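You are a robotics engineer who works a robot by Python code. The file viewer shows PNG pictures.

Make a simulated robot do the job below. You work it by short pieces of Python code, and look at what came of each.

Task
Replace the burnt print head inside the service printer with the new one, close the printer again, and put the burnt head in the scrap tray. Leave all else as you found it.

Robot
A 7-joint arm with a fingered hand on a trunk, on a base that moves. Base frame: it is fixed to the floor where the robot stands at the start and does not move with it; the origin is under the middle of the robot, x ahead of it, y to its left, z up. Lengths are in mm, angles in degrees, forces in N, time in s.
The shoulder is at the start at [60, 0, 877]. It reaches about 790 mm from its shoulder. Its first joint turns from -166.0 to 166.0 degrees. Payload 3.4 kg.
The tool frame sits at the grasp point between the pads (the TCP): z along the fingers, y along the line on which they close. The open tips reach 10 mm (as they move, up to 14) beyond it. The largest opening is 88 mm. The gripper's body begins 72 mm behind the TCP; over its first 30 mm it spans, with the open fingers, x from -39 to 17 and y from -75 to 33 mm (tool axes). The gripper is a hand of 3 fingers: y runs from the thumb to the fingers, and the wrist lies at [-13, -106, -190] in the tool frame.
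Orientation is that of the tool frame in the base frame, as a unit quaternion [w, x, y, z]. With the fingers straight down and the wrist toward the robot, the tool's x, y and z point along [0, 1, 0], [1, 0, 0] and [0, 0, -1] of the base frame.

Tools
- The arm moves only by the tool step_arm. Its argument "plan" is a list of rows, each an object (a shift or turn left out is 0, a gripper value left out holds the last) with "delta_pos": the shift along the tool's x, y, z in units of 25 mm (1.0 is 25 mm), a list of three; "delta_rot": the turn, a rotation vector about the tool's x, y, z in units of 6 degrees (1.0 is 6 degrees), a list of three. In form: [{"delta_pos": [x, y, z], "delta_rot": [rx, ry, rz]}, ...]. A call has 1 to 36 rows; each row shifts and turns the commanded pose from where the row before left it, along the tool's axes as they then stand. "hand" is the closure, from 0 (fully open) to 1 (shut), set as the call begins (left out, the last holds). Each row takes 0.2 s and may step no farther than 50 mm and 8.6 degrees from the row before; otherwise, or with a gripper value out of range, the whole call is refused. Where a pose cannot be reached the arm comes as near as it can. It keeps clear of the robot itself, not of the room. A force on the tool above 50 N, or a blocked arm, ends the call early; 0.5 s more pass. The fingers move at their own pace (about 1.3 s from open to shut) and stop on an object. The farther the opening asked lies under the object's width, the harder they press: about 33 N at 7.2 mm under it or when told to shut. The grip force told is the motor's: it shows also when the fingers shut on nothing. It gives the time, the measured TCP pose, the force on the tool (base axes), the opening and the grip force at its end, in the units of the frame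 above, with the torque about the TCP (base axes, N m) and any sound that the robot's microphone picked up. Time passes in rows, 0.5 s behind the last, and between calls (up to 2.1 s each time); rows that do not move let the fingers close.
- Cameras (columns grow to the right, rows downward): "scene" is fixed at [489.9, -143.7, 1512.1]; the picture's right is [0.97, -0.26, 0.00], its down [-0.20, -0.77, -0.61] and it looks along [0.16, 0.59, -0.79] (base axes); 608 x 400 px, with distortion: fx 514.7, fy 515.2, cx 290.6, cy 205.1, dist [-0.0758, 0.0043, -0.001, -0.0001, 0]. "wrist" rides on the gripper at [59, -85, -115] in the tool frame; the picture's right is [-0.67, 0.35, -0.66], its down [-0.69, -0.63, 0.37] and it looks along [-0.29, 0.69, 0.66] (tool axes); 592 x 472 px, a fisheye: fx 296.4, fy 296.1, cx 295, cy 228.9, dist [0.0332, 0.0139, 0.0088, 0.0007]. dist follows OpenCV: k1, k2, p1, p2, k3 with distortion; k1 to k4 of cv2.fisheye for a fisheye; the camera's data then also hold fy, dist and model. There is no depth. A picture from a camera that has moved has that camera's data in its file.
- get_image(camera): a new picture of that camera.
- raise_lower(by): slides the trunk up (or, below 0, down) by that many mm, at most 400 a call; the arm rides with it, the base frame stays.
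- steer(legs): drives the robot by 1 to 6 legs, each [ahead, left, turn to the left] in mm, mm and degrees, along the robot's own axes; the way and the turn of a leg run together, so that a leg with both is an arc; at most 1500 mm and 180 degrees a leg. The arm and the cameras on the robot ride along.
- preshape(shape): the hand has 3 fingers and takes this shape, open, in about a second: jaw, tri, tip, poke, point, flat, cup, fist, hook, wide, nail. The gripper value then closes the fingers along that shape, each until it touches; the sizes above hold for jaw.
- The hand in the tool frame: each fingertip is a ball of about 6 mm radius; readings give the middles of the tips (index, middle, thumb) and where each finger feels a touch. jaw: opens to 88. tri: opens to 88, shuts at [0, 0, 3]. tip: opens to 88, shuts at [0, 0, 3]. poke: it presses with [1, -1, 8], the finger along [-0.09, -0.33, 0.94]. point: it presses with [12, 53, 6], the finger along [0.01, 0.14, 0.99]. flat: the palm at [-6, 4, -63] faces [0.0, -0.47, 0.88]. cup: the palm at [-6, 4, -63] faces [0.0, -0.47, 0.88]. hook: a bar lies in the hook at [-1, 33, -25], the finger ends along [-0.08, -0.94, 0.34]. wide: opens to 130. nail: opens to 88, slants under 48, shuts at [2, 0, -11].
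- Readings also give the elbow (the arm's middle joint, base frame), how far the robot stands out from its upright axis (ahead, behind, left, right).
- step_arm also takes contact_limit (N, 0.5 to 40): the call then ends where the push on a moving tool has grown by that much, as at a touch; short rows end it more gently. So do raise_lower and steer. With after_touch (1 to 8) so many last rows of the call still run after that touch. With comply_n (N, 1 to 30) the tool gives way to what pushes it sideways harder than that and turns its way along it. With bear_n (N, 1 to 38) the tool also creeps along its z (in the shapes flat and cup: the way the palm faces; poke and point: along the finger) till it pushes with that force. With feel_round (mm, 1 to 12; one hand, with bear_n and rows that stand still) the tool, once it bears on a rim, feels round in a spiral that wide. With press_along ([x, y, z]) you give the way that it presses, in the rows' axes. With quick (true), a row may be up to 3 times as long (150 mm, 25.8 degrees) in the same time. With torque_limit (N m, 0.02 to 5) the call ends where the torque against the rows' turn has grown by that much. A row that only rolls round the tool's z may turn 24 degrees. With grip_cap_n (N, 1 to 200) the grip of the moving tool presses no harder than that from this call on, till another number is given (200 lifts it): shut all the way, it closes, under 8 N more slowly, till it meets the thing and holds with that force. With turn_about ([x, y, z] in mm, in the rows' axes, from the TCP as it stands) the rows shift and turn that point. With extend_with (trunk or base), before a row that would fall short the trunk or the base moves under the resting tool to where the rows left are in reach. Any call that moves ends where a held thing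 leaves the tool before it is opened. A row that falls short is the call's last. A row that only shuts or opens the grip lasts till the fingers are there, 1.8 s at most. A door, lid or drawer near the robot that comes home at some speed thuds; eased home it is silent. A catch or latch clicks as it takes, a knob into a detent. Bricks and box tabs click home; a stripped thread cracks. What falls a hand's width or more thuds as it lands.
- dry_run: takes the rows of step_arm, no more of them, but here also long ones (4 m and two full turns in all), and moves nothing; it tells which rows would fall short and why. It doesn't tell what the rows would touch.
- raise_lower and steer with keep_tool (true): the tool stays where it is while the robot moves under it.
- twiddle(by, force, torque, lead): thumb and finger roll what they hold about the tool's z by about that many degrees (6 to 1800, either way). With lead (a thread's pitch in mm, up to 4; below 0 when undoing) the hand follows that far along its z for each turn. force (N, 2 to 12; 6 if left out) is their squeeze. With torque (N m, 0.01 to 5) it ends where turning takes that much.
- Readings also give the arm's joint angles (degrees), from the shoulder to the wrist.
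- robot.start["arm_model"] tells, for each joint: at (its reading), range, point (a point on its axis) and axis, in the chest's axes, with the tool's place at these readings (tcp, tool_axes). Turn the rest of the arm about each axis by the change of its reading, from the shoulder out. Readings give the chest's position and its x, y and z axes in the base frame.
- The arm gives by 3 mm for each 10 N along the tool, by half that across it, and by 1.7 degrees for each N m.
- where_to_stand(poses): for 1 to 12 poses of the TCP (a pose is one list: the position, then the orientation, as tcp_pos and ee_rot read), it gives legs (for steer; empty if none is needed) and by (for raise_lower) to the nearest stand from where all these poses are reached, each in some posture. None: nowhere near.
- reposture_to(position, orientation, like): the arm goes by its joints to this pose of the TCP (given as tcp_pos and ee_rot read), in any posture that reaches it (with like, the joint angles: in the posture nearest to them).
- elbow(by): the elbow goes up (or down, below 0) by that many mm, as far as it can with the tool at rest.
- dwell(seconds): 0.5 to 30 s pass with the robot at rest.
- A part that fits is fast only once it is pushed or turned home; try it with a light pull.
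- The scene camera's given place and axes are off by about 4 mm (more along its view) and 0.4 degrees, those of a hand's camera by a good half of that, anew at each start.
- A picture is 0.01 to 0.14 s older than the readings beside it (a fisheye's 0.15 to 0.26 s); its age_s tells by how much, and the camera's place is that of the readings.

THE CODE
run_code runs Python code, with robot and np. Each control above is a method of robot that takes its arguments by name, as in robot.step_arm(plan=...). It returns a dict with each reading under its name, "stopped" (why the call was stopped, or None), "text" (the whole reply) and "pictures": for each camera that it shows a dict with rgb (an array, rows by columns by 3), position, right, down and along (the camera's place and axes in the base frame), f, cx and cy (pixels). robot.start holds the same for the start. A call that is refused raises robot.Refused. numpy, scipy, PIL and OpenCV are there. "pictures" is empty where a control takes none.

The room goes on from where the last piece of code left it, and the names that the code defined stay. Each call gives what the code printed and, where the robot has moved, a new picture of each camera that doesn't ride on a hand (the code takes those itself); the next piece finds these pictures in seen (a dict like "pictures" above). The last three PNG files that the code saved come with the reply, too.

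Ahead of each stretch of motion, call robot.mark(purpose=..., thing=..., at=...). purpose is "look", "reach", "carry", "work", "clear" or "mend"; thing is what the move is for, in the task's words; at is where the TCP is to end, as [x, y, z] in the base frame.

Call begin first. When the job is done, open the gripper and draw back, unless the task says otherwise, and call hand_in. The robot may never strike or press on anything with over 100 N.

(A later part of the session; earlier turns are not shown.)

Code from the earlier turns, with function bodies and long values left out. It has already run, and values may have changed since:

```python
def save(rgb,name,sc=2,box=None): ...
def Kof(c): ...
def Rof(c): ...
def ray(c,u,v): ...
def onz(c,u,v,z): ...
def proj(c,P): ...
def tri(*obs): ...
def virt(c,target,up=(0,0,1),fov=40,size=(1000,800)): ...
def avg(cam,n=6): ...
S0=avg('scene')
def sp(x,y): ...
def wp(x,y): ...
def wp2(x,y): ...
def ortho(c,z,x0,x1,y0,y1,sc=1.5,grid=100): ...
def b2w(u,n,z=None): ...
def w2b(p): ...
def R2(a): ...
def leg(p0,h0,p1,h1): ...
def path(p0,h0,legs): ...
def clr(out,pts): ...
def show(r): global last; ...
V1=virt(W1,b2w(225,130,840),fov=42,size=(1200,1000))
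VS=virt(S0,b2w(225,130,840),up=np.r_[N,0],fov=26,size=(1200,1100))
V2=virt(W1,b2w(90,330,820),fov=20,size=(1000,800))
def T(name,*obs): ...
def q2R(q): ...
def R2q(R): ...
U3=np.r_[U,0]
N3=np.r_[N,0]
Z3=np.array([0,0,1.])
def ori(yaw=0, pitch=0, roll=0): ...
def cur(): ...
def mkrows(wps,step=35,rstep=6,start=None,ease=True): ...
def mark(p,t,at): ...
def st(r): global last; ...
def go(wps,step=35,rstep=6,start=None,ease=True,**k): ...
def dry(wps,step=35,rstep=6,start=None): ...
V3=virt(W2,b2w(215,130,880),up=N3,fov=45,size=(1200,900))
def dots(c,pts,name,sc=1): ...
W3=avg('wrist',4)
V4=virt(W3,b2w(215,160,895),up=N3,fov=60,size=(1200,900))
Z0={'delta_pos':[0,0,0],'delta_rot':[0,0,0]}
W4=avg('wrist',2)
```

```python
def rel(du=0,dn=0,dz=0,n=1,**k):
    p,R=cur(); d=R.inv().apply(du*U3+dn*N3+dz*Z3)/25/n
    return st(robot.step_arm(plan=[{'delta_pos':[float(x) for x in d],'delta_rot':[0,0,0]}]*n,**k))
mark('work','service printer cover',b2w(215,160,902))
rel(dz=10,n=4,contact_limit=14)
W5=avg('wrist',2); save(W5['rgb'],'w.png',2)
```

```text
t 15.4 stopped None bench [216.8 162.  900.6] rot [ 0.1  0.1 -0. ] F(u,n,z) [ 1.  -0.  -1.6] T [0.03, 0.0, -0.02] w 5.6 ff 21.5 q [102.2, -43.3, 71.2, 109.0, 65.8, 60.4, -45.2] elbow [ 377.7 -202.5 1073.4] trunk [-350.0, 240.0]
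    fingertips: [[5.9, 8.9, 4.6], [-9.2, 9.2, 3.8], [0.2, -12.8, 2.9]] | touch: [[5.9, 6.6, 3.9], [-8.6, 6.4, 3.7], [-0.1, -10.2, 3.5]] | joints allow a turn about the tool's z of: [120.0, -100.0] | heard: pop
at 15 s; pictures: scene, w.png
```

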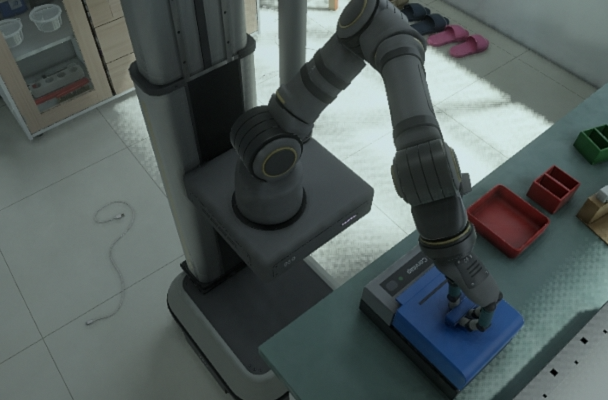

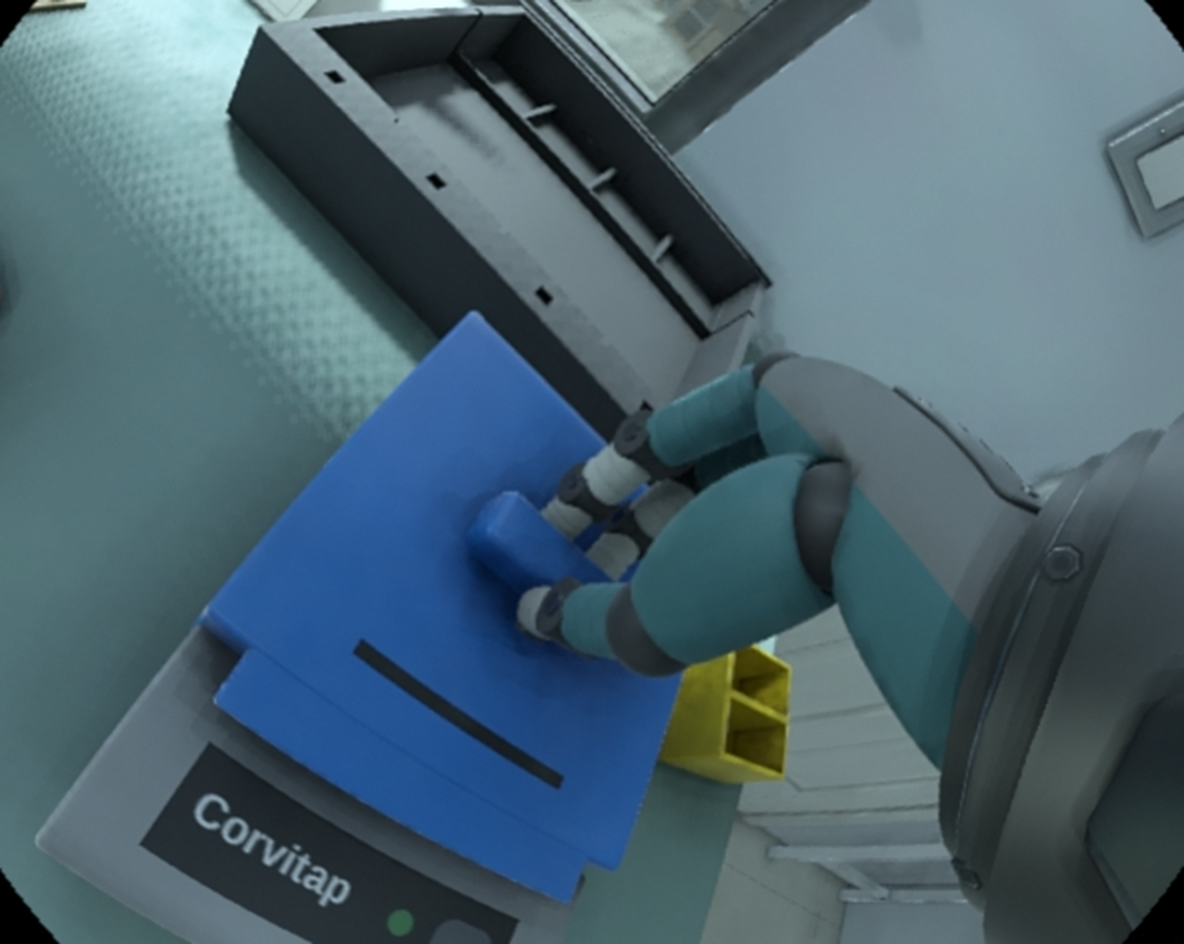

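```python
mark('carry','service printer cover',b2w(216,161,962))
go([(b2w(216,161,962),ori())],step=12,contact_limit=8)
W6=avg('wrist',2); save(W6['rgb'],'w.png',2)
S1=avg('scene',3); save(virt(S1,b2w(215,140,860),up=N3,fov=30,size=(1100,1000))['rgb'],'v.png',1)
```

```text
t 18.5 stopped None bench [215.4 160.  962. ] rot [ 0.2  0.2 -0. ] F(u,n,z) [ 0.  -0.8 -0.3] T [-0.03, 0.01, 0.03] w 6.5 ff 21.8 q [104.1, -41.4, 66.8, 98.6, 60.7, 69.1, -39.5] elbow [ 366.2 -200.2 1082.7] trunk [-350.0, 240.0]
    fingertips: [[7.8, 8.7, 2.4], [-6.9, 9.2, 4.5], [1.5, -12.7, 3.1]] | touch: [[6.9, 6.5, 3.1], [-8.2, 6.2, 3.8], [0.7, -10.2, 3.0]] | joints allow a turn about the tool's z of: [110.0, -90.0]
at 19 s; pictures: scene, w.png, v.png
```

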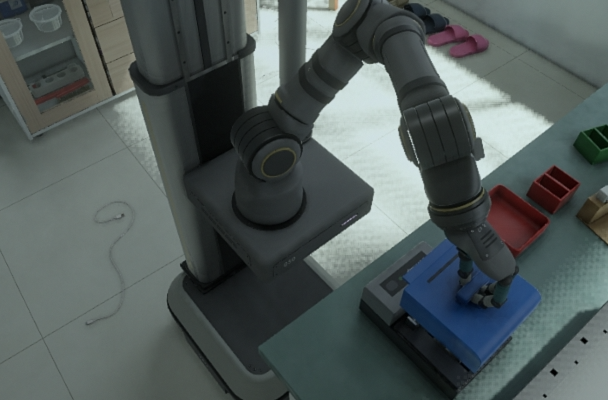

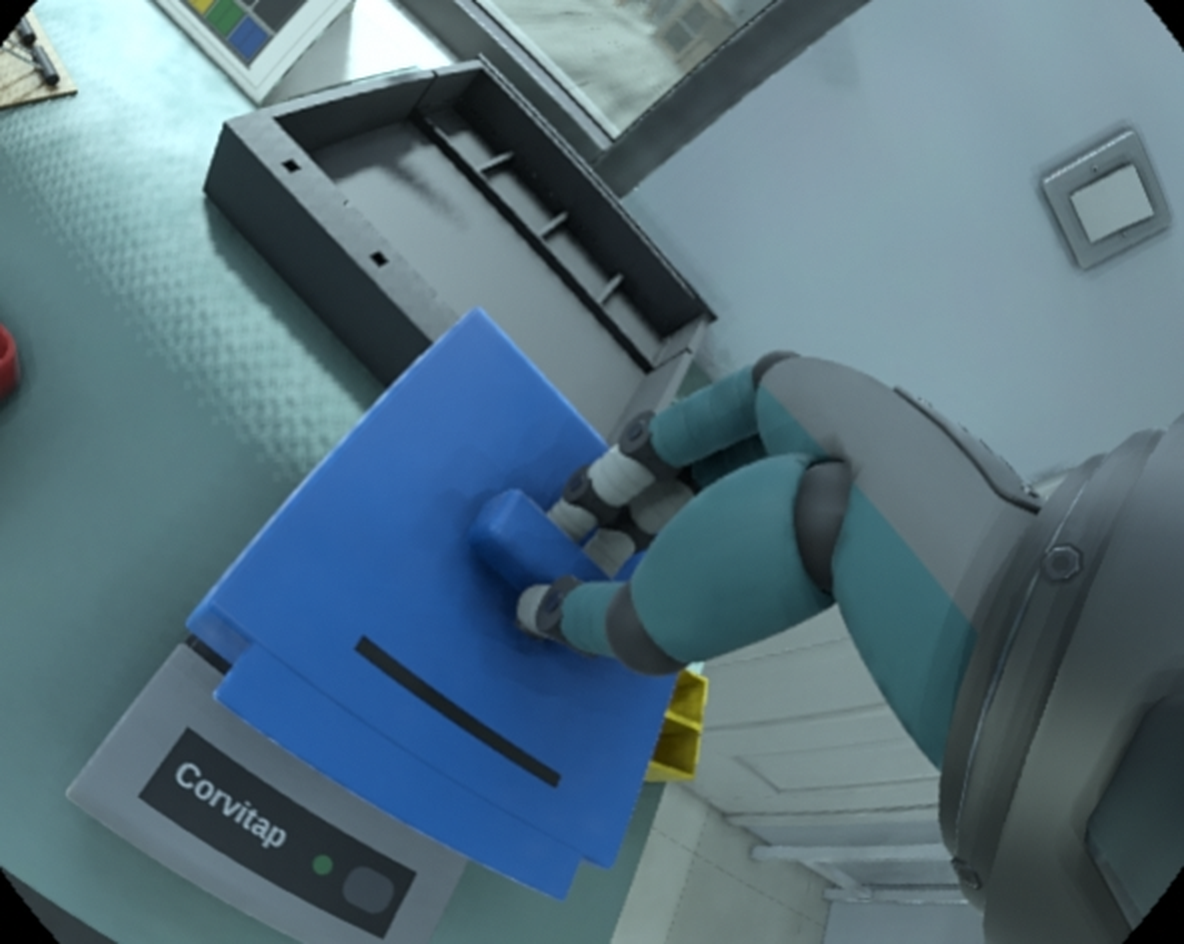

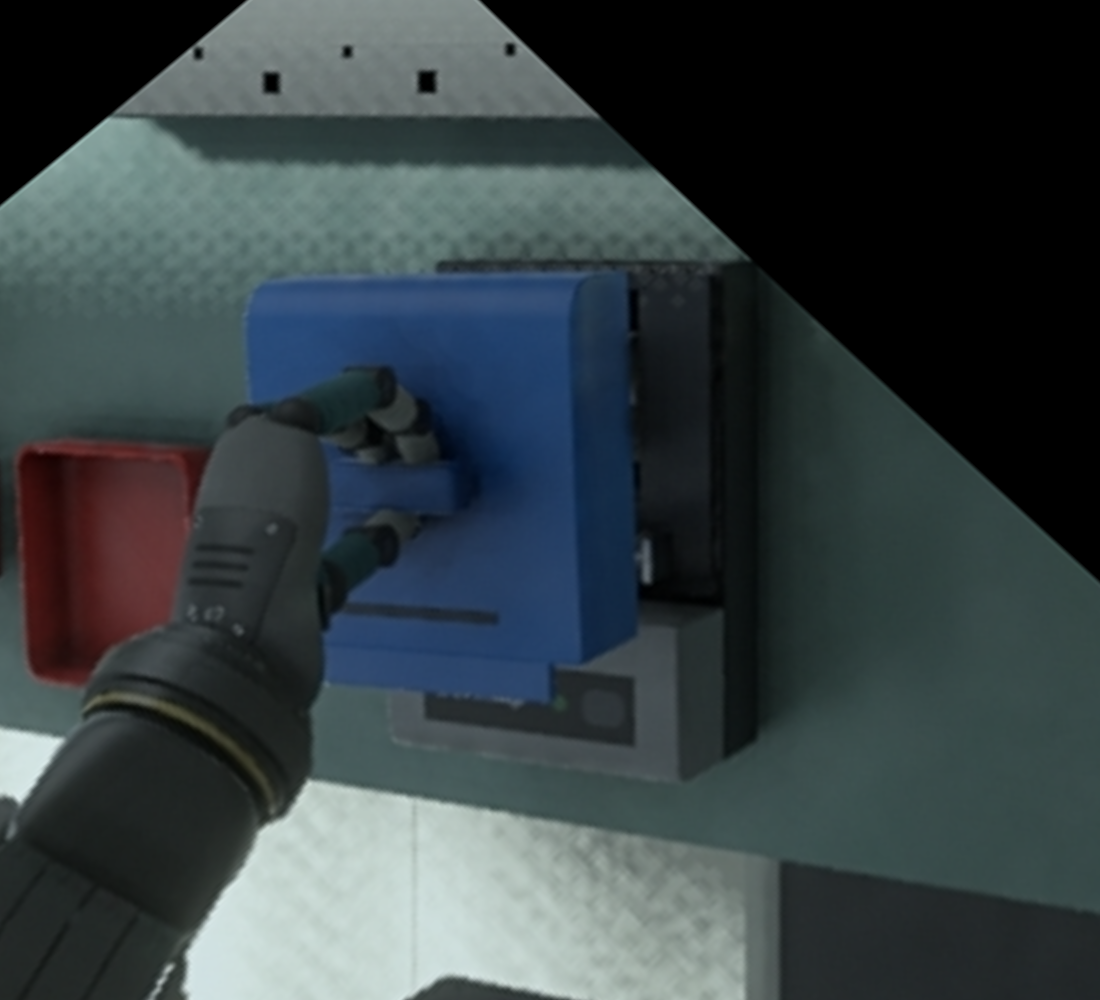

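```python
mark('carry','service printer cover',b2w(76,98,859))
go([(b2w(140,125,964),ori()),(b2w(80,100,948),ori()),(b2w(76,98,915),ori()),(b2w(76,98,876),ori())],step=24)
W7=avg('wrist',3); save(W7['rgb'],'w.png',2)
S2=avg('scene',4); VS2=virt(S2,b2w(170,140,840),up=N3,fov=30,size=(1200,1000)); save(VS2['rgb'],'v.png',1)
```

```text
t 21.2 stopped None bench [ 73.9  98.1 875.6] rot [-0.  -0.5 -0.1] F(u,n,z) [-0.9 -0.  -0.6] T [0.01, -0.02, -0.02] w 6.1 ff 22.6 q [111.2, -26.1, 66.6, 117.5, 60.0, 56.0, -68.7] elbow [ 302.1 -204.  1114.8] trunk [-350.0, 240.0]
    fingertips: [[5.1, 8.9, 2.1], [-8.5, 7.9, 3.0], [2.0, -12.8, 2.9]] | touch: [[6.5, 6.9, 1.9], [-7.6, 5.2, 2.7], [1.4, -10.3, 3.2]] | joints allow a turn about the tool's z of: [160.0, -70.0]
at 21 s; pictures: scene, w.png, v.png
```

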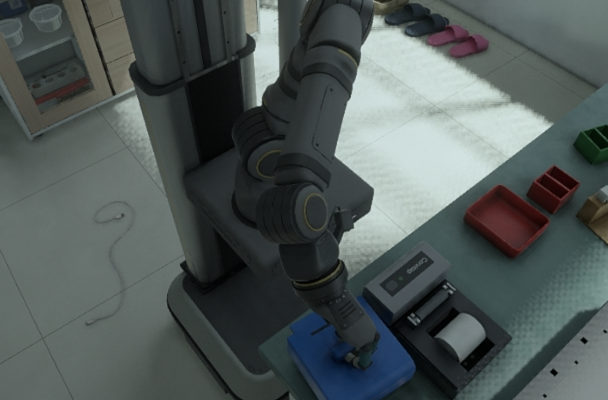

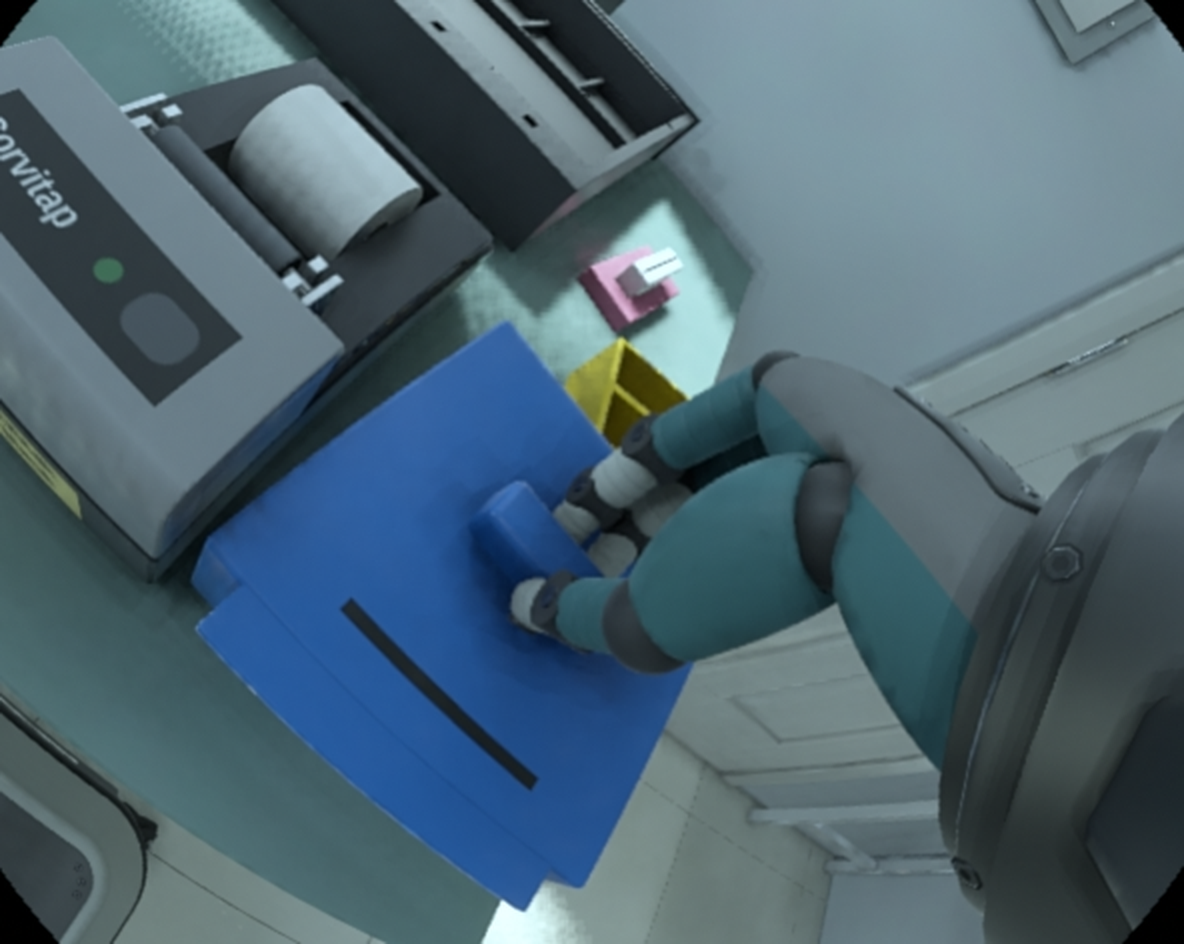

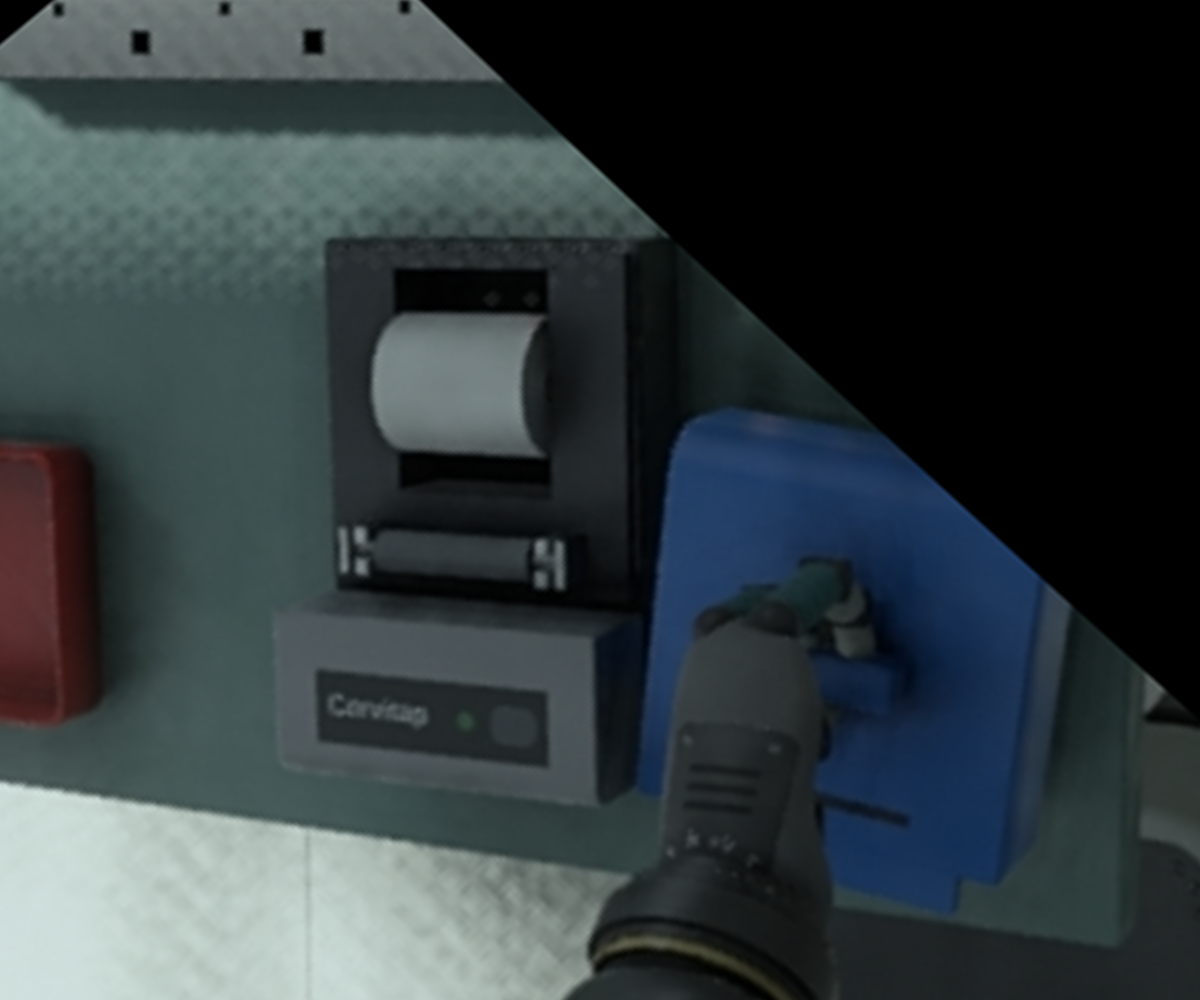

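```python
a=virt(S0,b2w(170,140,840),up=N3,fov=30,size=(1200,1000))['rgb']; b=VS2['rgb']
g=lambda x:np.clip(x.astype(float)*2,0,255).astype(np.uint8)
o=np.dstack([g(a)[...,1],g(b)[...,1],g(b)[...,1]]); save(o,'v.png',1)
for nm,c,pts,z in (('W4',W4,[(362,641),(561,785)],882),('W7',W7,[(347,605),(533,784)],882-17)):
    P=[w2b(onz(c,p[0]/2-.25,p[1]/2-.25,z)) for p in pts]; print(nm,P,np.degrees(np.arctan2(*(P[0]-P[1])[1::-1])))
T('slotL',(W7,347/2,605/2),(VS2,760,792)); T('slotR',(W7,533/2,784/2),(VS2,908,821))
T('tabR',(W7,526/2,909/2),(VS2,953,912));T('lidFR',(W7,583/2,884/2),(VS2,997,882))
for p in [(208,537),(505,322),(583,884),(197,628),(526,909)]: print(w2b(onz(W7,p[0]/2,p[1]/2,865)))
V7=virt(W7,b2w(215,140,845),up=N3,fov=50,size=(1200,900)); save(V7['rgb'],'v2.png',1)
V7b=virt(W7,b2w(88,345,820),up=N3,fov=22,size=(900,900)); save(V7b['rgb'],'v3.png',1)
```

```text
W4 [array([246.3, 116.4, 882. ]), array([183.4, 115.9, 882. ])] 0.43442087953450775
W7 [array([112. ,  58.4, 865. ]), array([ 48.7,  50. , 865. ])] 7.556824650803636
slotL [639.9 138.3 861.9] bench [107.4  56.  861.9] [5.2, 5.2]
slotR [586.4 120.9 868.2] bench [ 51.5  50.3 868.2] [1.5, 1.5]
tabR [562.2 140.6 866.6] bench [ 37.3  22.4 866.6] [1.6, 1.6]
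lidFR [554.5 124.3 867. ] bench [ 23.7  34.2 867. ] [1.5, 1.5]
[143.9  49.1 865. ]
[127.8 162.5 865. ]
[ 21.   33.3 865. ]
[133.6  33.4 865. ]
[ 35.1  21.1 865. ]
at 21 s; pictures: v.png, v2.png, v3.png
```

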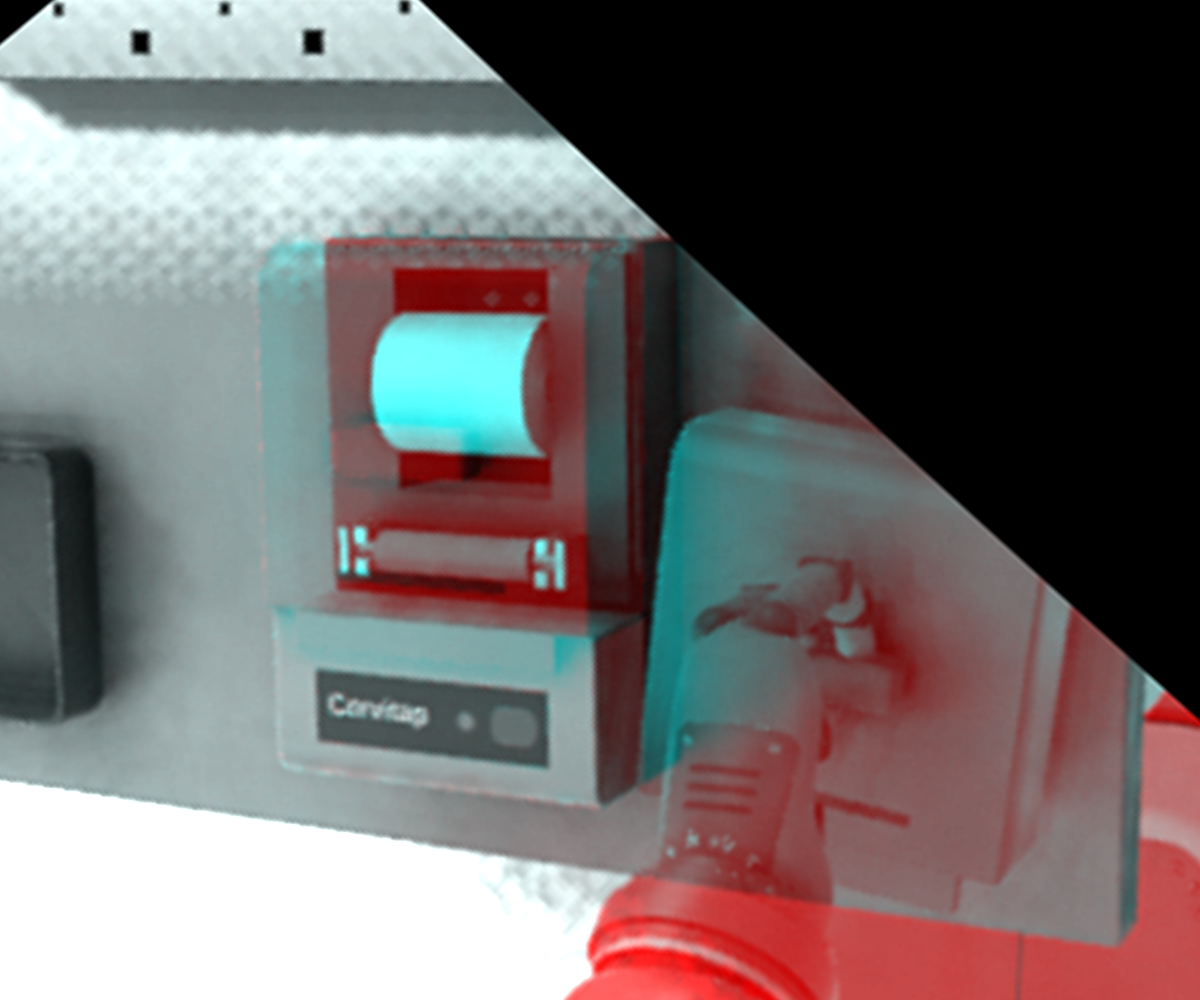

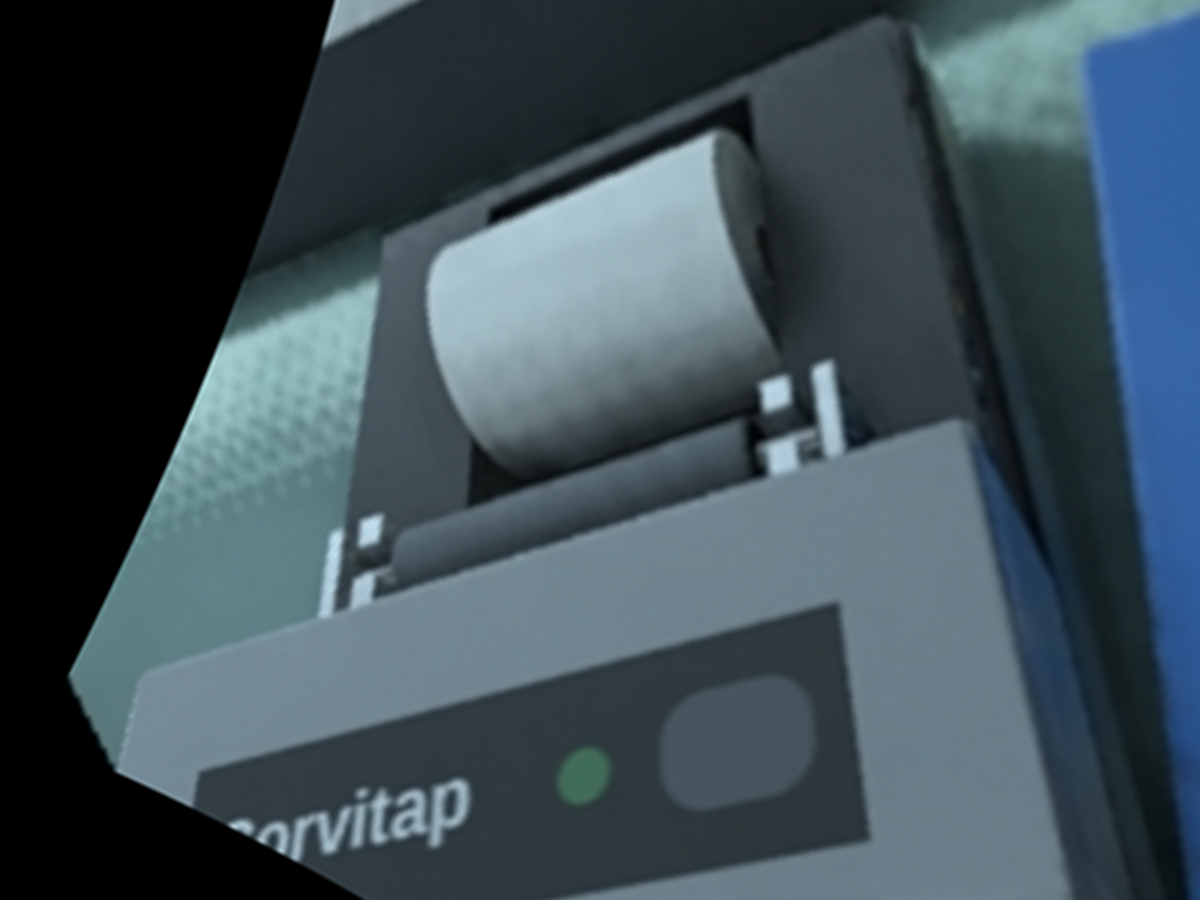

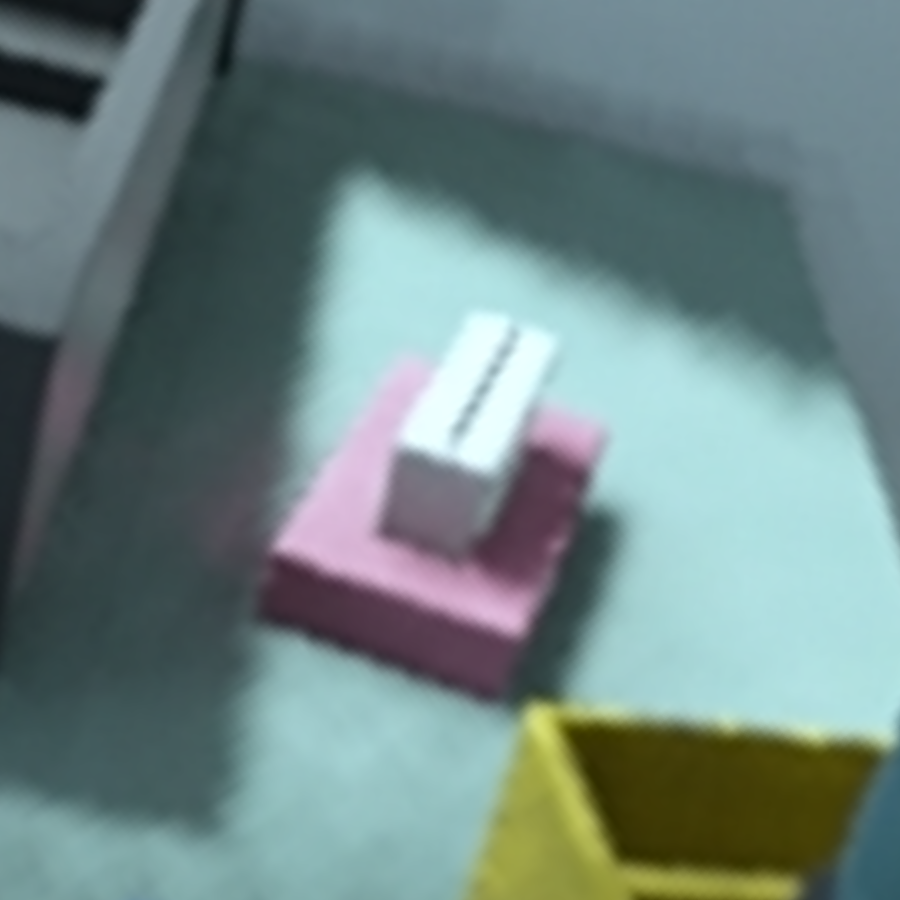

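```python
mark('carry','service printer cover',b2w(74,98,857))
go([(b2w(74,98,866),ori(6)),(b2w(74,98,848),ori(6))],step=4,rstep=3,ease=False,contact_limit=2.5)
W8=avg('wrist',2); save(W8['rgb'],'w.png',2)
```

```text
t 23.2 stopped stopped in row 7: the force on the tool changed by as much as was asked; the commanded pose now lies on the row's line, as far along as the tool got bench [ 75.2  98.7 855.5] rot [-0.1 -0.  -5.4] F(u,n,z) [ 1.6 -0.6  1.8] T [0.04, 0.03, -0.02] w 6.0 ff 21.9 q [114.1, -20.4, 71.8, 118.3, 59.0, 53.6, -74.8] elbow [ 274.2 -207.2 1123.7] trunk [-350.0, 240.0]
    fingertips: [[5.1, 8.9, 2.1], [-8.5, 7.9, 3.0], [2.0, -12.8, 2.9]] | touch: [[6.8, 6.6, 3.7], [-8.0, 4.8, 2.4], [1.0, -10.3, 2.8]] | joints allow a turn about the tool's z of: [170.0, -10.0] | stopped in row 7: the force on the tool changed by as much as was asked; the commanded pose now lies on the row's line, as far along as the tool got
at 23 s; pictures: scene, w.png
```

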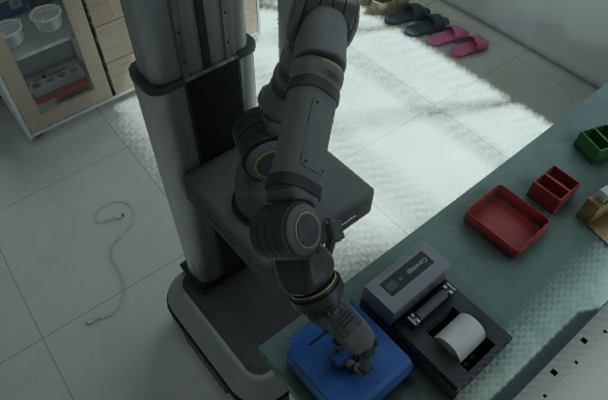

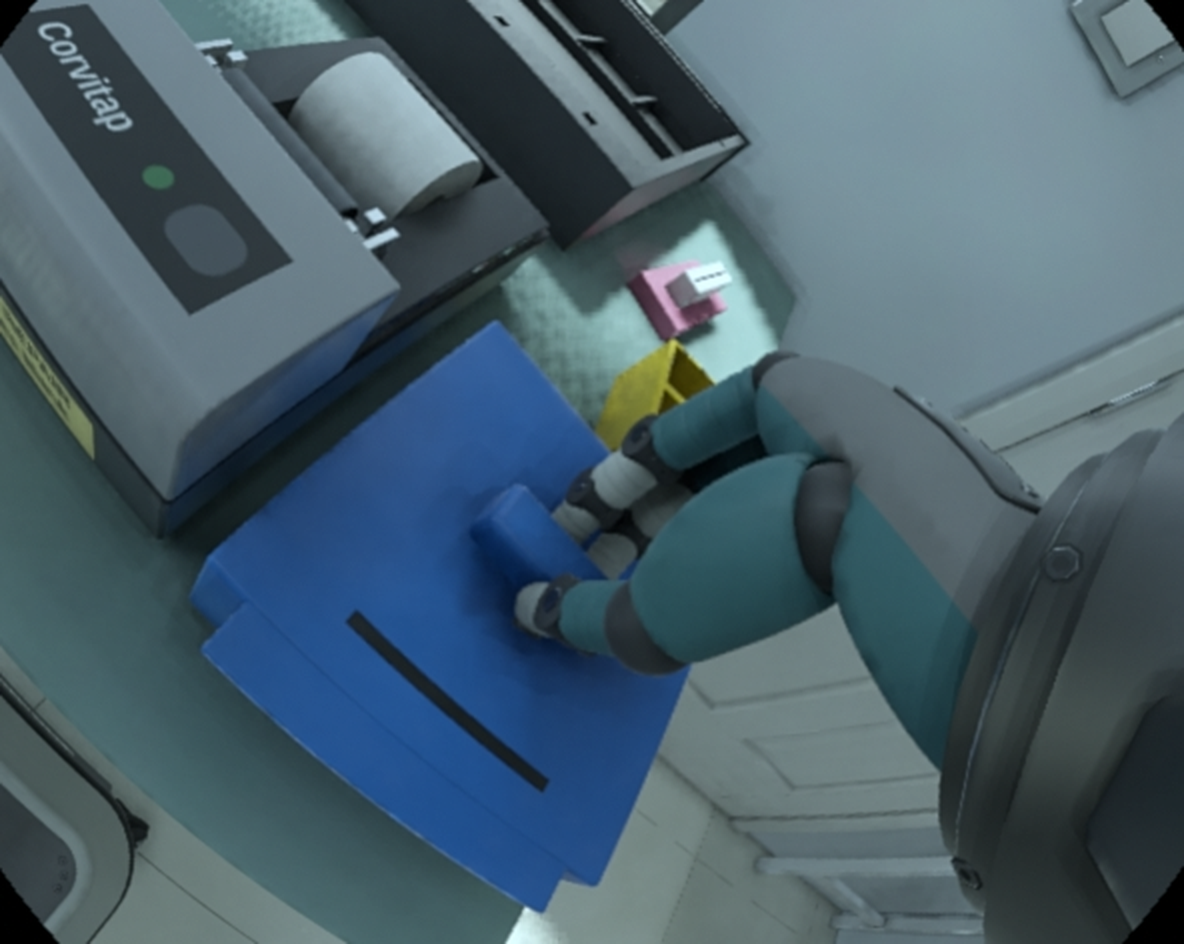

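```python
VS3=virt(S2,b2w(215,120,845),up=N3,fov=12,size=(1200,900)); save(np.clip(VS3['rgb']*1.8,0,255).astype(np.uint8),'v.png',1)
T('postR back',(V7,775,393),(VS2,542,549))
T('postL back',(V7,371,529),(VS2,361,535))
T('plateR back end',(V7,823,364),(VS2,561,540))
T('plateL back end',(V7,337,532),(VS2,343,527))
T('well BR',(V7,750,96),(VS2,548,270));T('well BL',(V7,489,209),(VS2,395,268))
T('deck BL',(V7,385,238),(VS2,328,241));T('deck BR',(V7,888,17),(VS2,627,246))
T('hous BR',(V7,968,420),(VS2,593,638));T('hous BL',(V7,141,676),(VS2,275,612))
T('new head top mid',(V7b,485,385),(V2,452,340))
T('new head top mid',(V7b,485,385),(V2,452,340),wp2(806,682))
for p in [(398,443),(487,475),(560,338),(475,311)]: print(w2b(onz(V7b,*p,830)))
for p in [(272,553),(520,635),(607,432),(410,356)]: print(w2b(onz(V7b,*p,810)))
```

```text
postR back [734.3 103.7 861.7] bench [179.7 125.9 861.7] [1.1, 1.1]
postL back [797.8 131.7 861. ] bench [249.1 126.  861. ] [1.3, 1.3]
plateR back end [729.5  98.  860.7] bench [173.  129.2 860.7] [1.3, 1.3]
plateL back end [805.5 132.8 860.4] bench [256.6 128.2 860.4] [1.3, 1.3]
well BR [776.6  23.5 842.2] bench [185.9 216.3 842.2] [1.9, 1.9]
well BL [830.5  47.7 842. ] bench [245.  216.1 842. ] [1.6, 1.6]
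deck BL [860.7  51.5 839.3] bench [274.2 224.8 839.3] [0.9, 0.9]
deck BR [754.3   4.8 840.4] bench [157.9 224.5 840.4] [2.0, 2.0]
hous BR [700.3 115.9 876.7] bench [153.6 101.  876.7] [1.7, 1.7]
hous BL [811.  166.3 876.2] bench [275.2  99.8 876.2] [1.0, 1.0]
new head top mid [ 737.8 -136.9  831.3] bench [ 85.4 347.3 831.3] [0.4, 0.4]
new head top mid [ 738.6 -134.3  831.6] bench [ 87.2 345.2 831.6] [1.9, 1.0, 2.4]
[ 98.9 324.  830. ]
[ 84.9 320.5 830. ]
[ 70.9 376.4 830. ]
[ 86.2 378.9 830. ]
[113.4 317.4 810. ]
[ 74.3 310.1 810. ]
[ 55.8 385.5 810. ]
[ 92.9 397.3 810. ]
at 23 s; pictures: v.png
```

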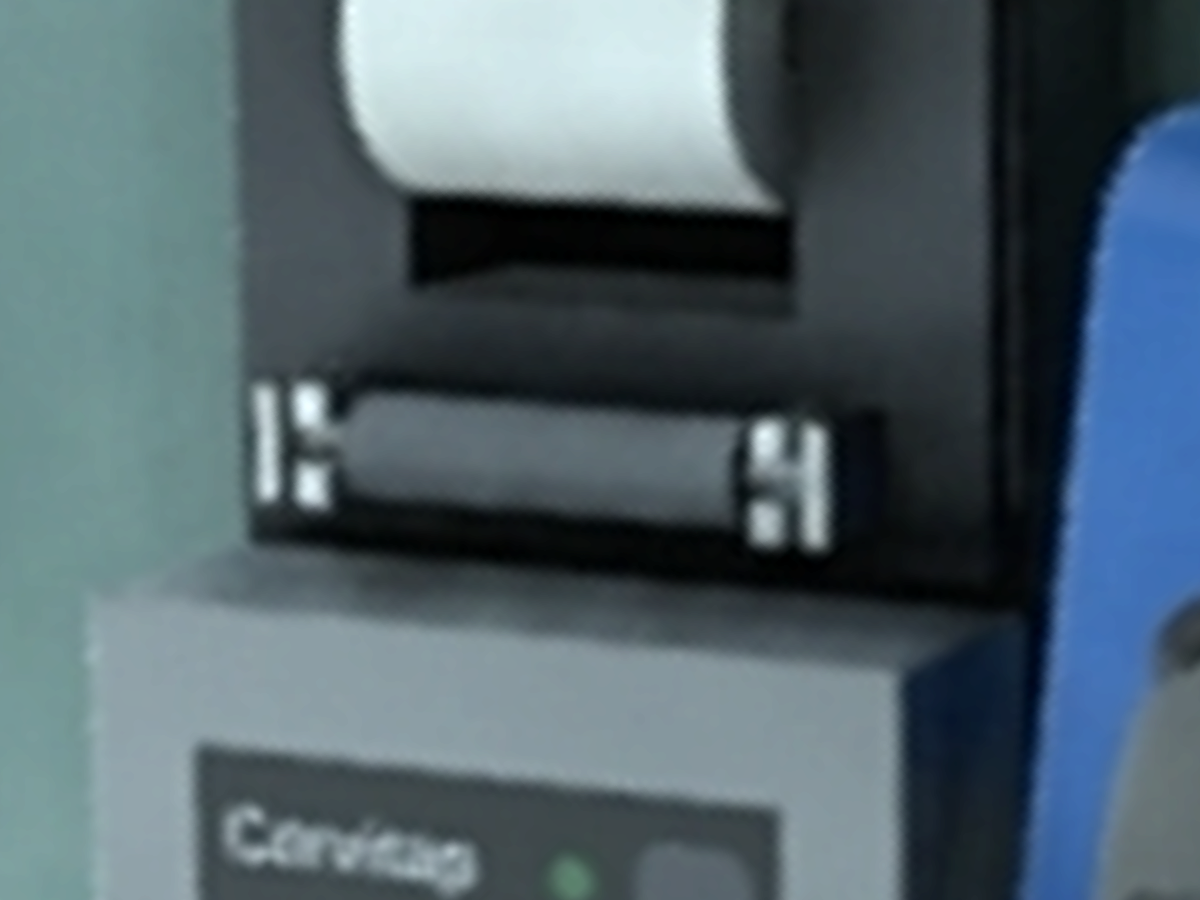

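```python
mark('clear','service printer cover',b2w(75,99,856))
st(robot.step_arm(plan=[Z0],hand=0.66))
cover_pose=cur()
W9=avg('wrist',2); S3=avg('scene',2)
mark('reach','platen roller over the print head',b2w(215,124,900))
go([(b2w(76,99,885),ori(5)),(b2w(130,112,912),ori(3,-9)),(b2w(215,124,900),ori(0,-20))],step=26,rstep=4)
W10=avg('wrist',4); save(W10['rgb'],'w.png',2)
V10=virt(W10,b2w(215,120,850),up=N3,fov=45,size=(1200,900)); save(V10['rgb'],'v.png',1)
S4=avg('scene',4); VS4=virt(S4,b2w(215,120,900),up=Z3,fov=24,size=(1100,1100)); save(np.clip(VS4['rgb']*1.6,0,255).astype(np.uint8),'v2.png',1)
```

```text
t 24.6 stopped None bench [ 75.5  98.3 855.4] rot [ 0.   0.  -5.5] F(u,n,z) [-0.5  0.2  0.4] T [-0.02, 0.02, -0.04] w 30.3 ff 0.0 q [113.8, -20.5, 71.4, 118.5, 59.2, 53.7, -75.1] elbow [ 277.7 -208.5 1124.5] trunk [-350.0, 240.0]
    mean force: [0.0, -0.07, 0.71] | fingertips: [[4.8, 20.8, 3.2], [-8.7, 21.1, 3.6], [0.7, -22.1, 2.2]] | joints allow a turn about the tool's z of: [170.0, -10.0]
t 27.0 stopped None bench [214.4 125.4 901.2] rot [20.   0.1 -0.1] F(u,n,z) [-1.   0.2  0. ] T [-0.01, -0.02, 0.02] w 30.3 ff 0.0 q [111.8, -40.2, 79.0, 97.0, 49.2, 77.8, -35.1] elbow [ 357.8 -177.9 1080.8] trunk [-350.0, 240.0]
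    fingertips: [[4.8, 20.8, 3.2], [-8.7, 21.1, 3.6], [0.7, -22.1, 2.2]] | joints allow a turn about the tool's z of: [100.0, -80.0]
at 27 s; pictures: scene, w.png, v.png, v2.png
```

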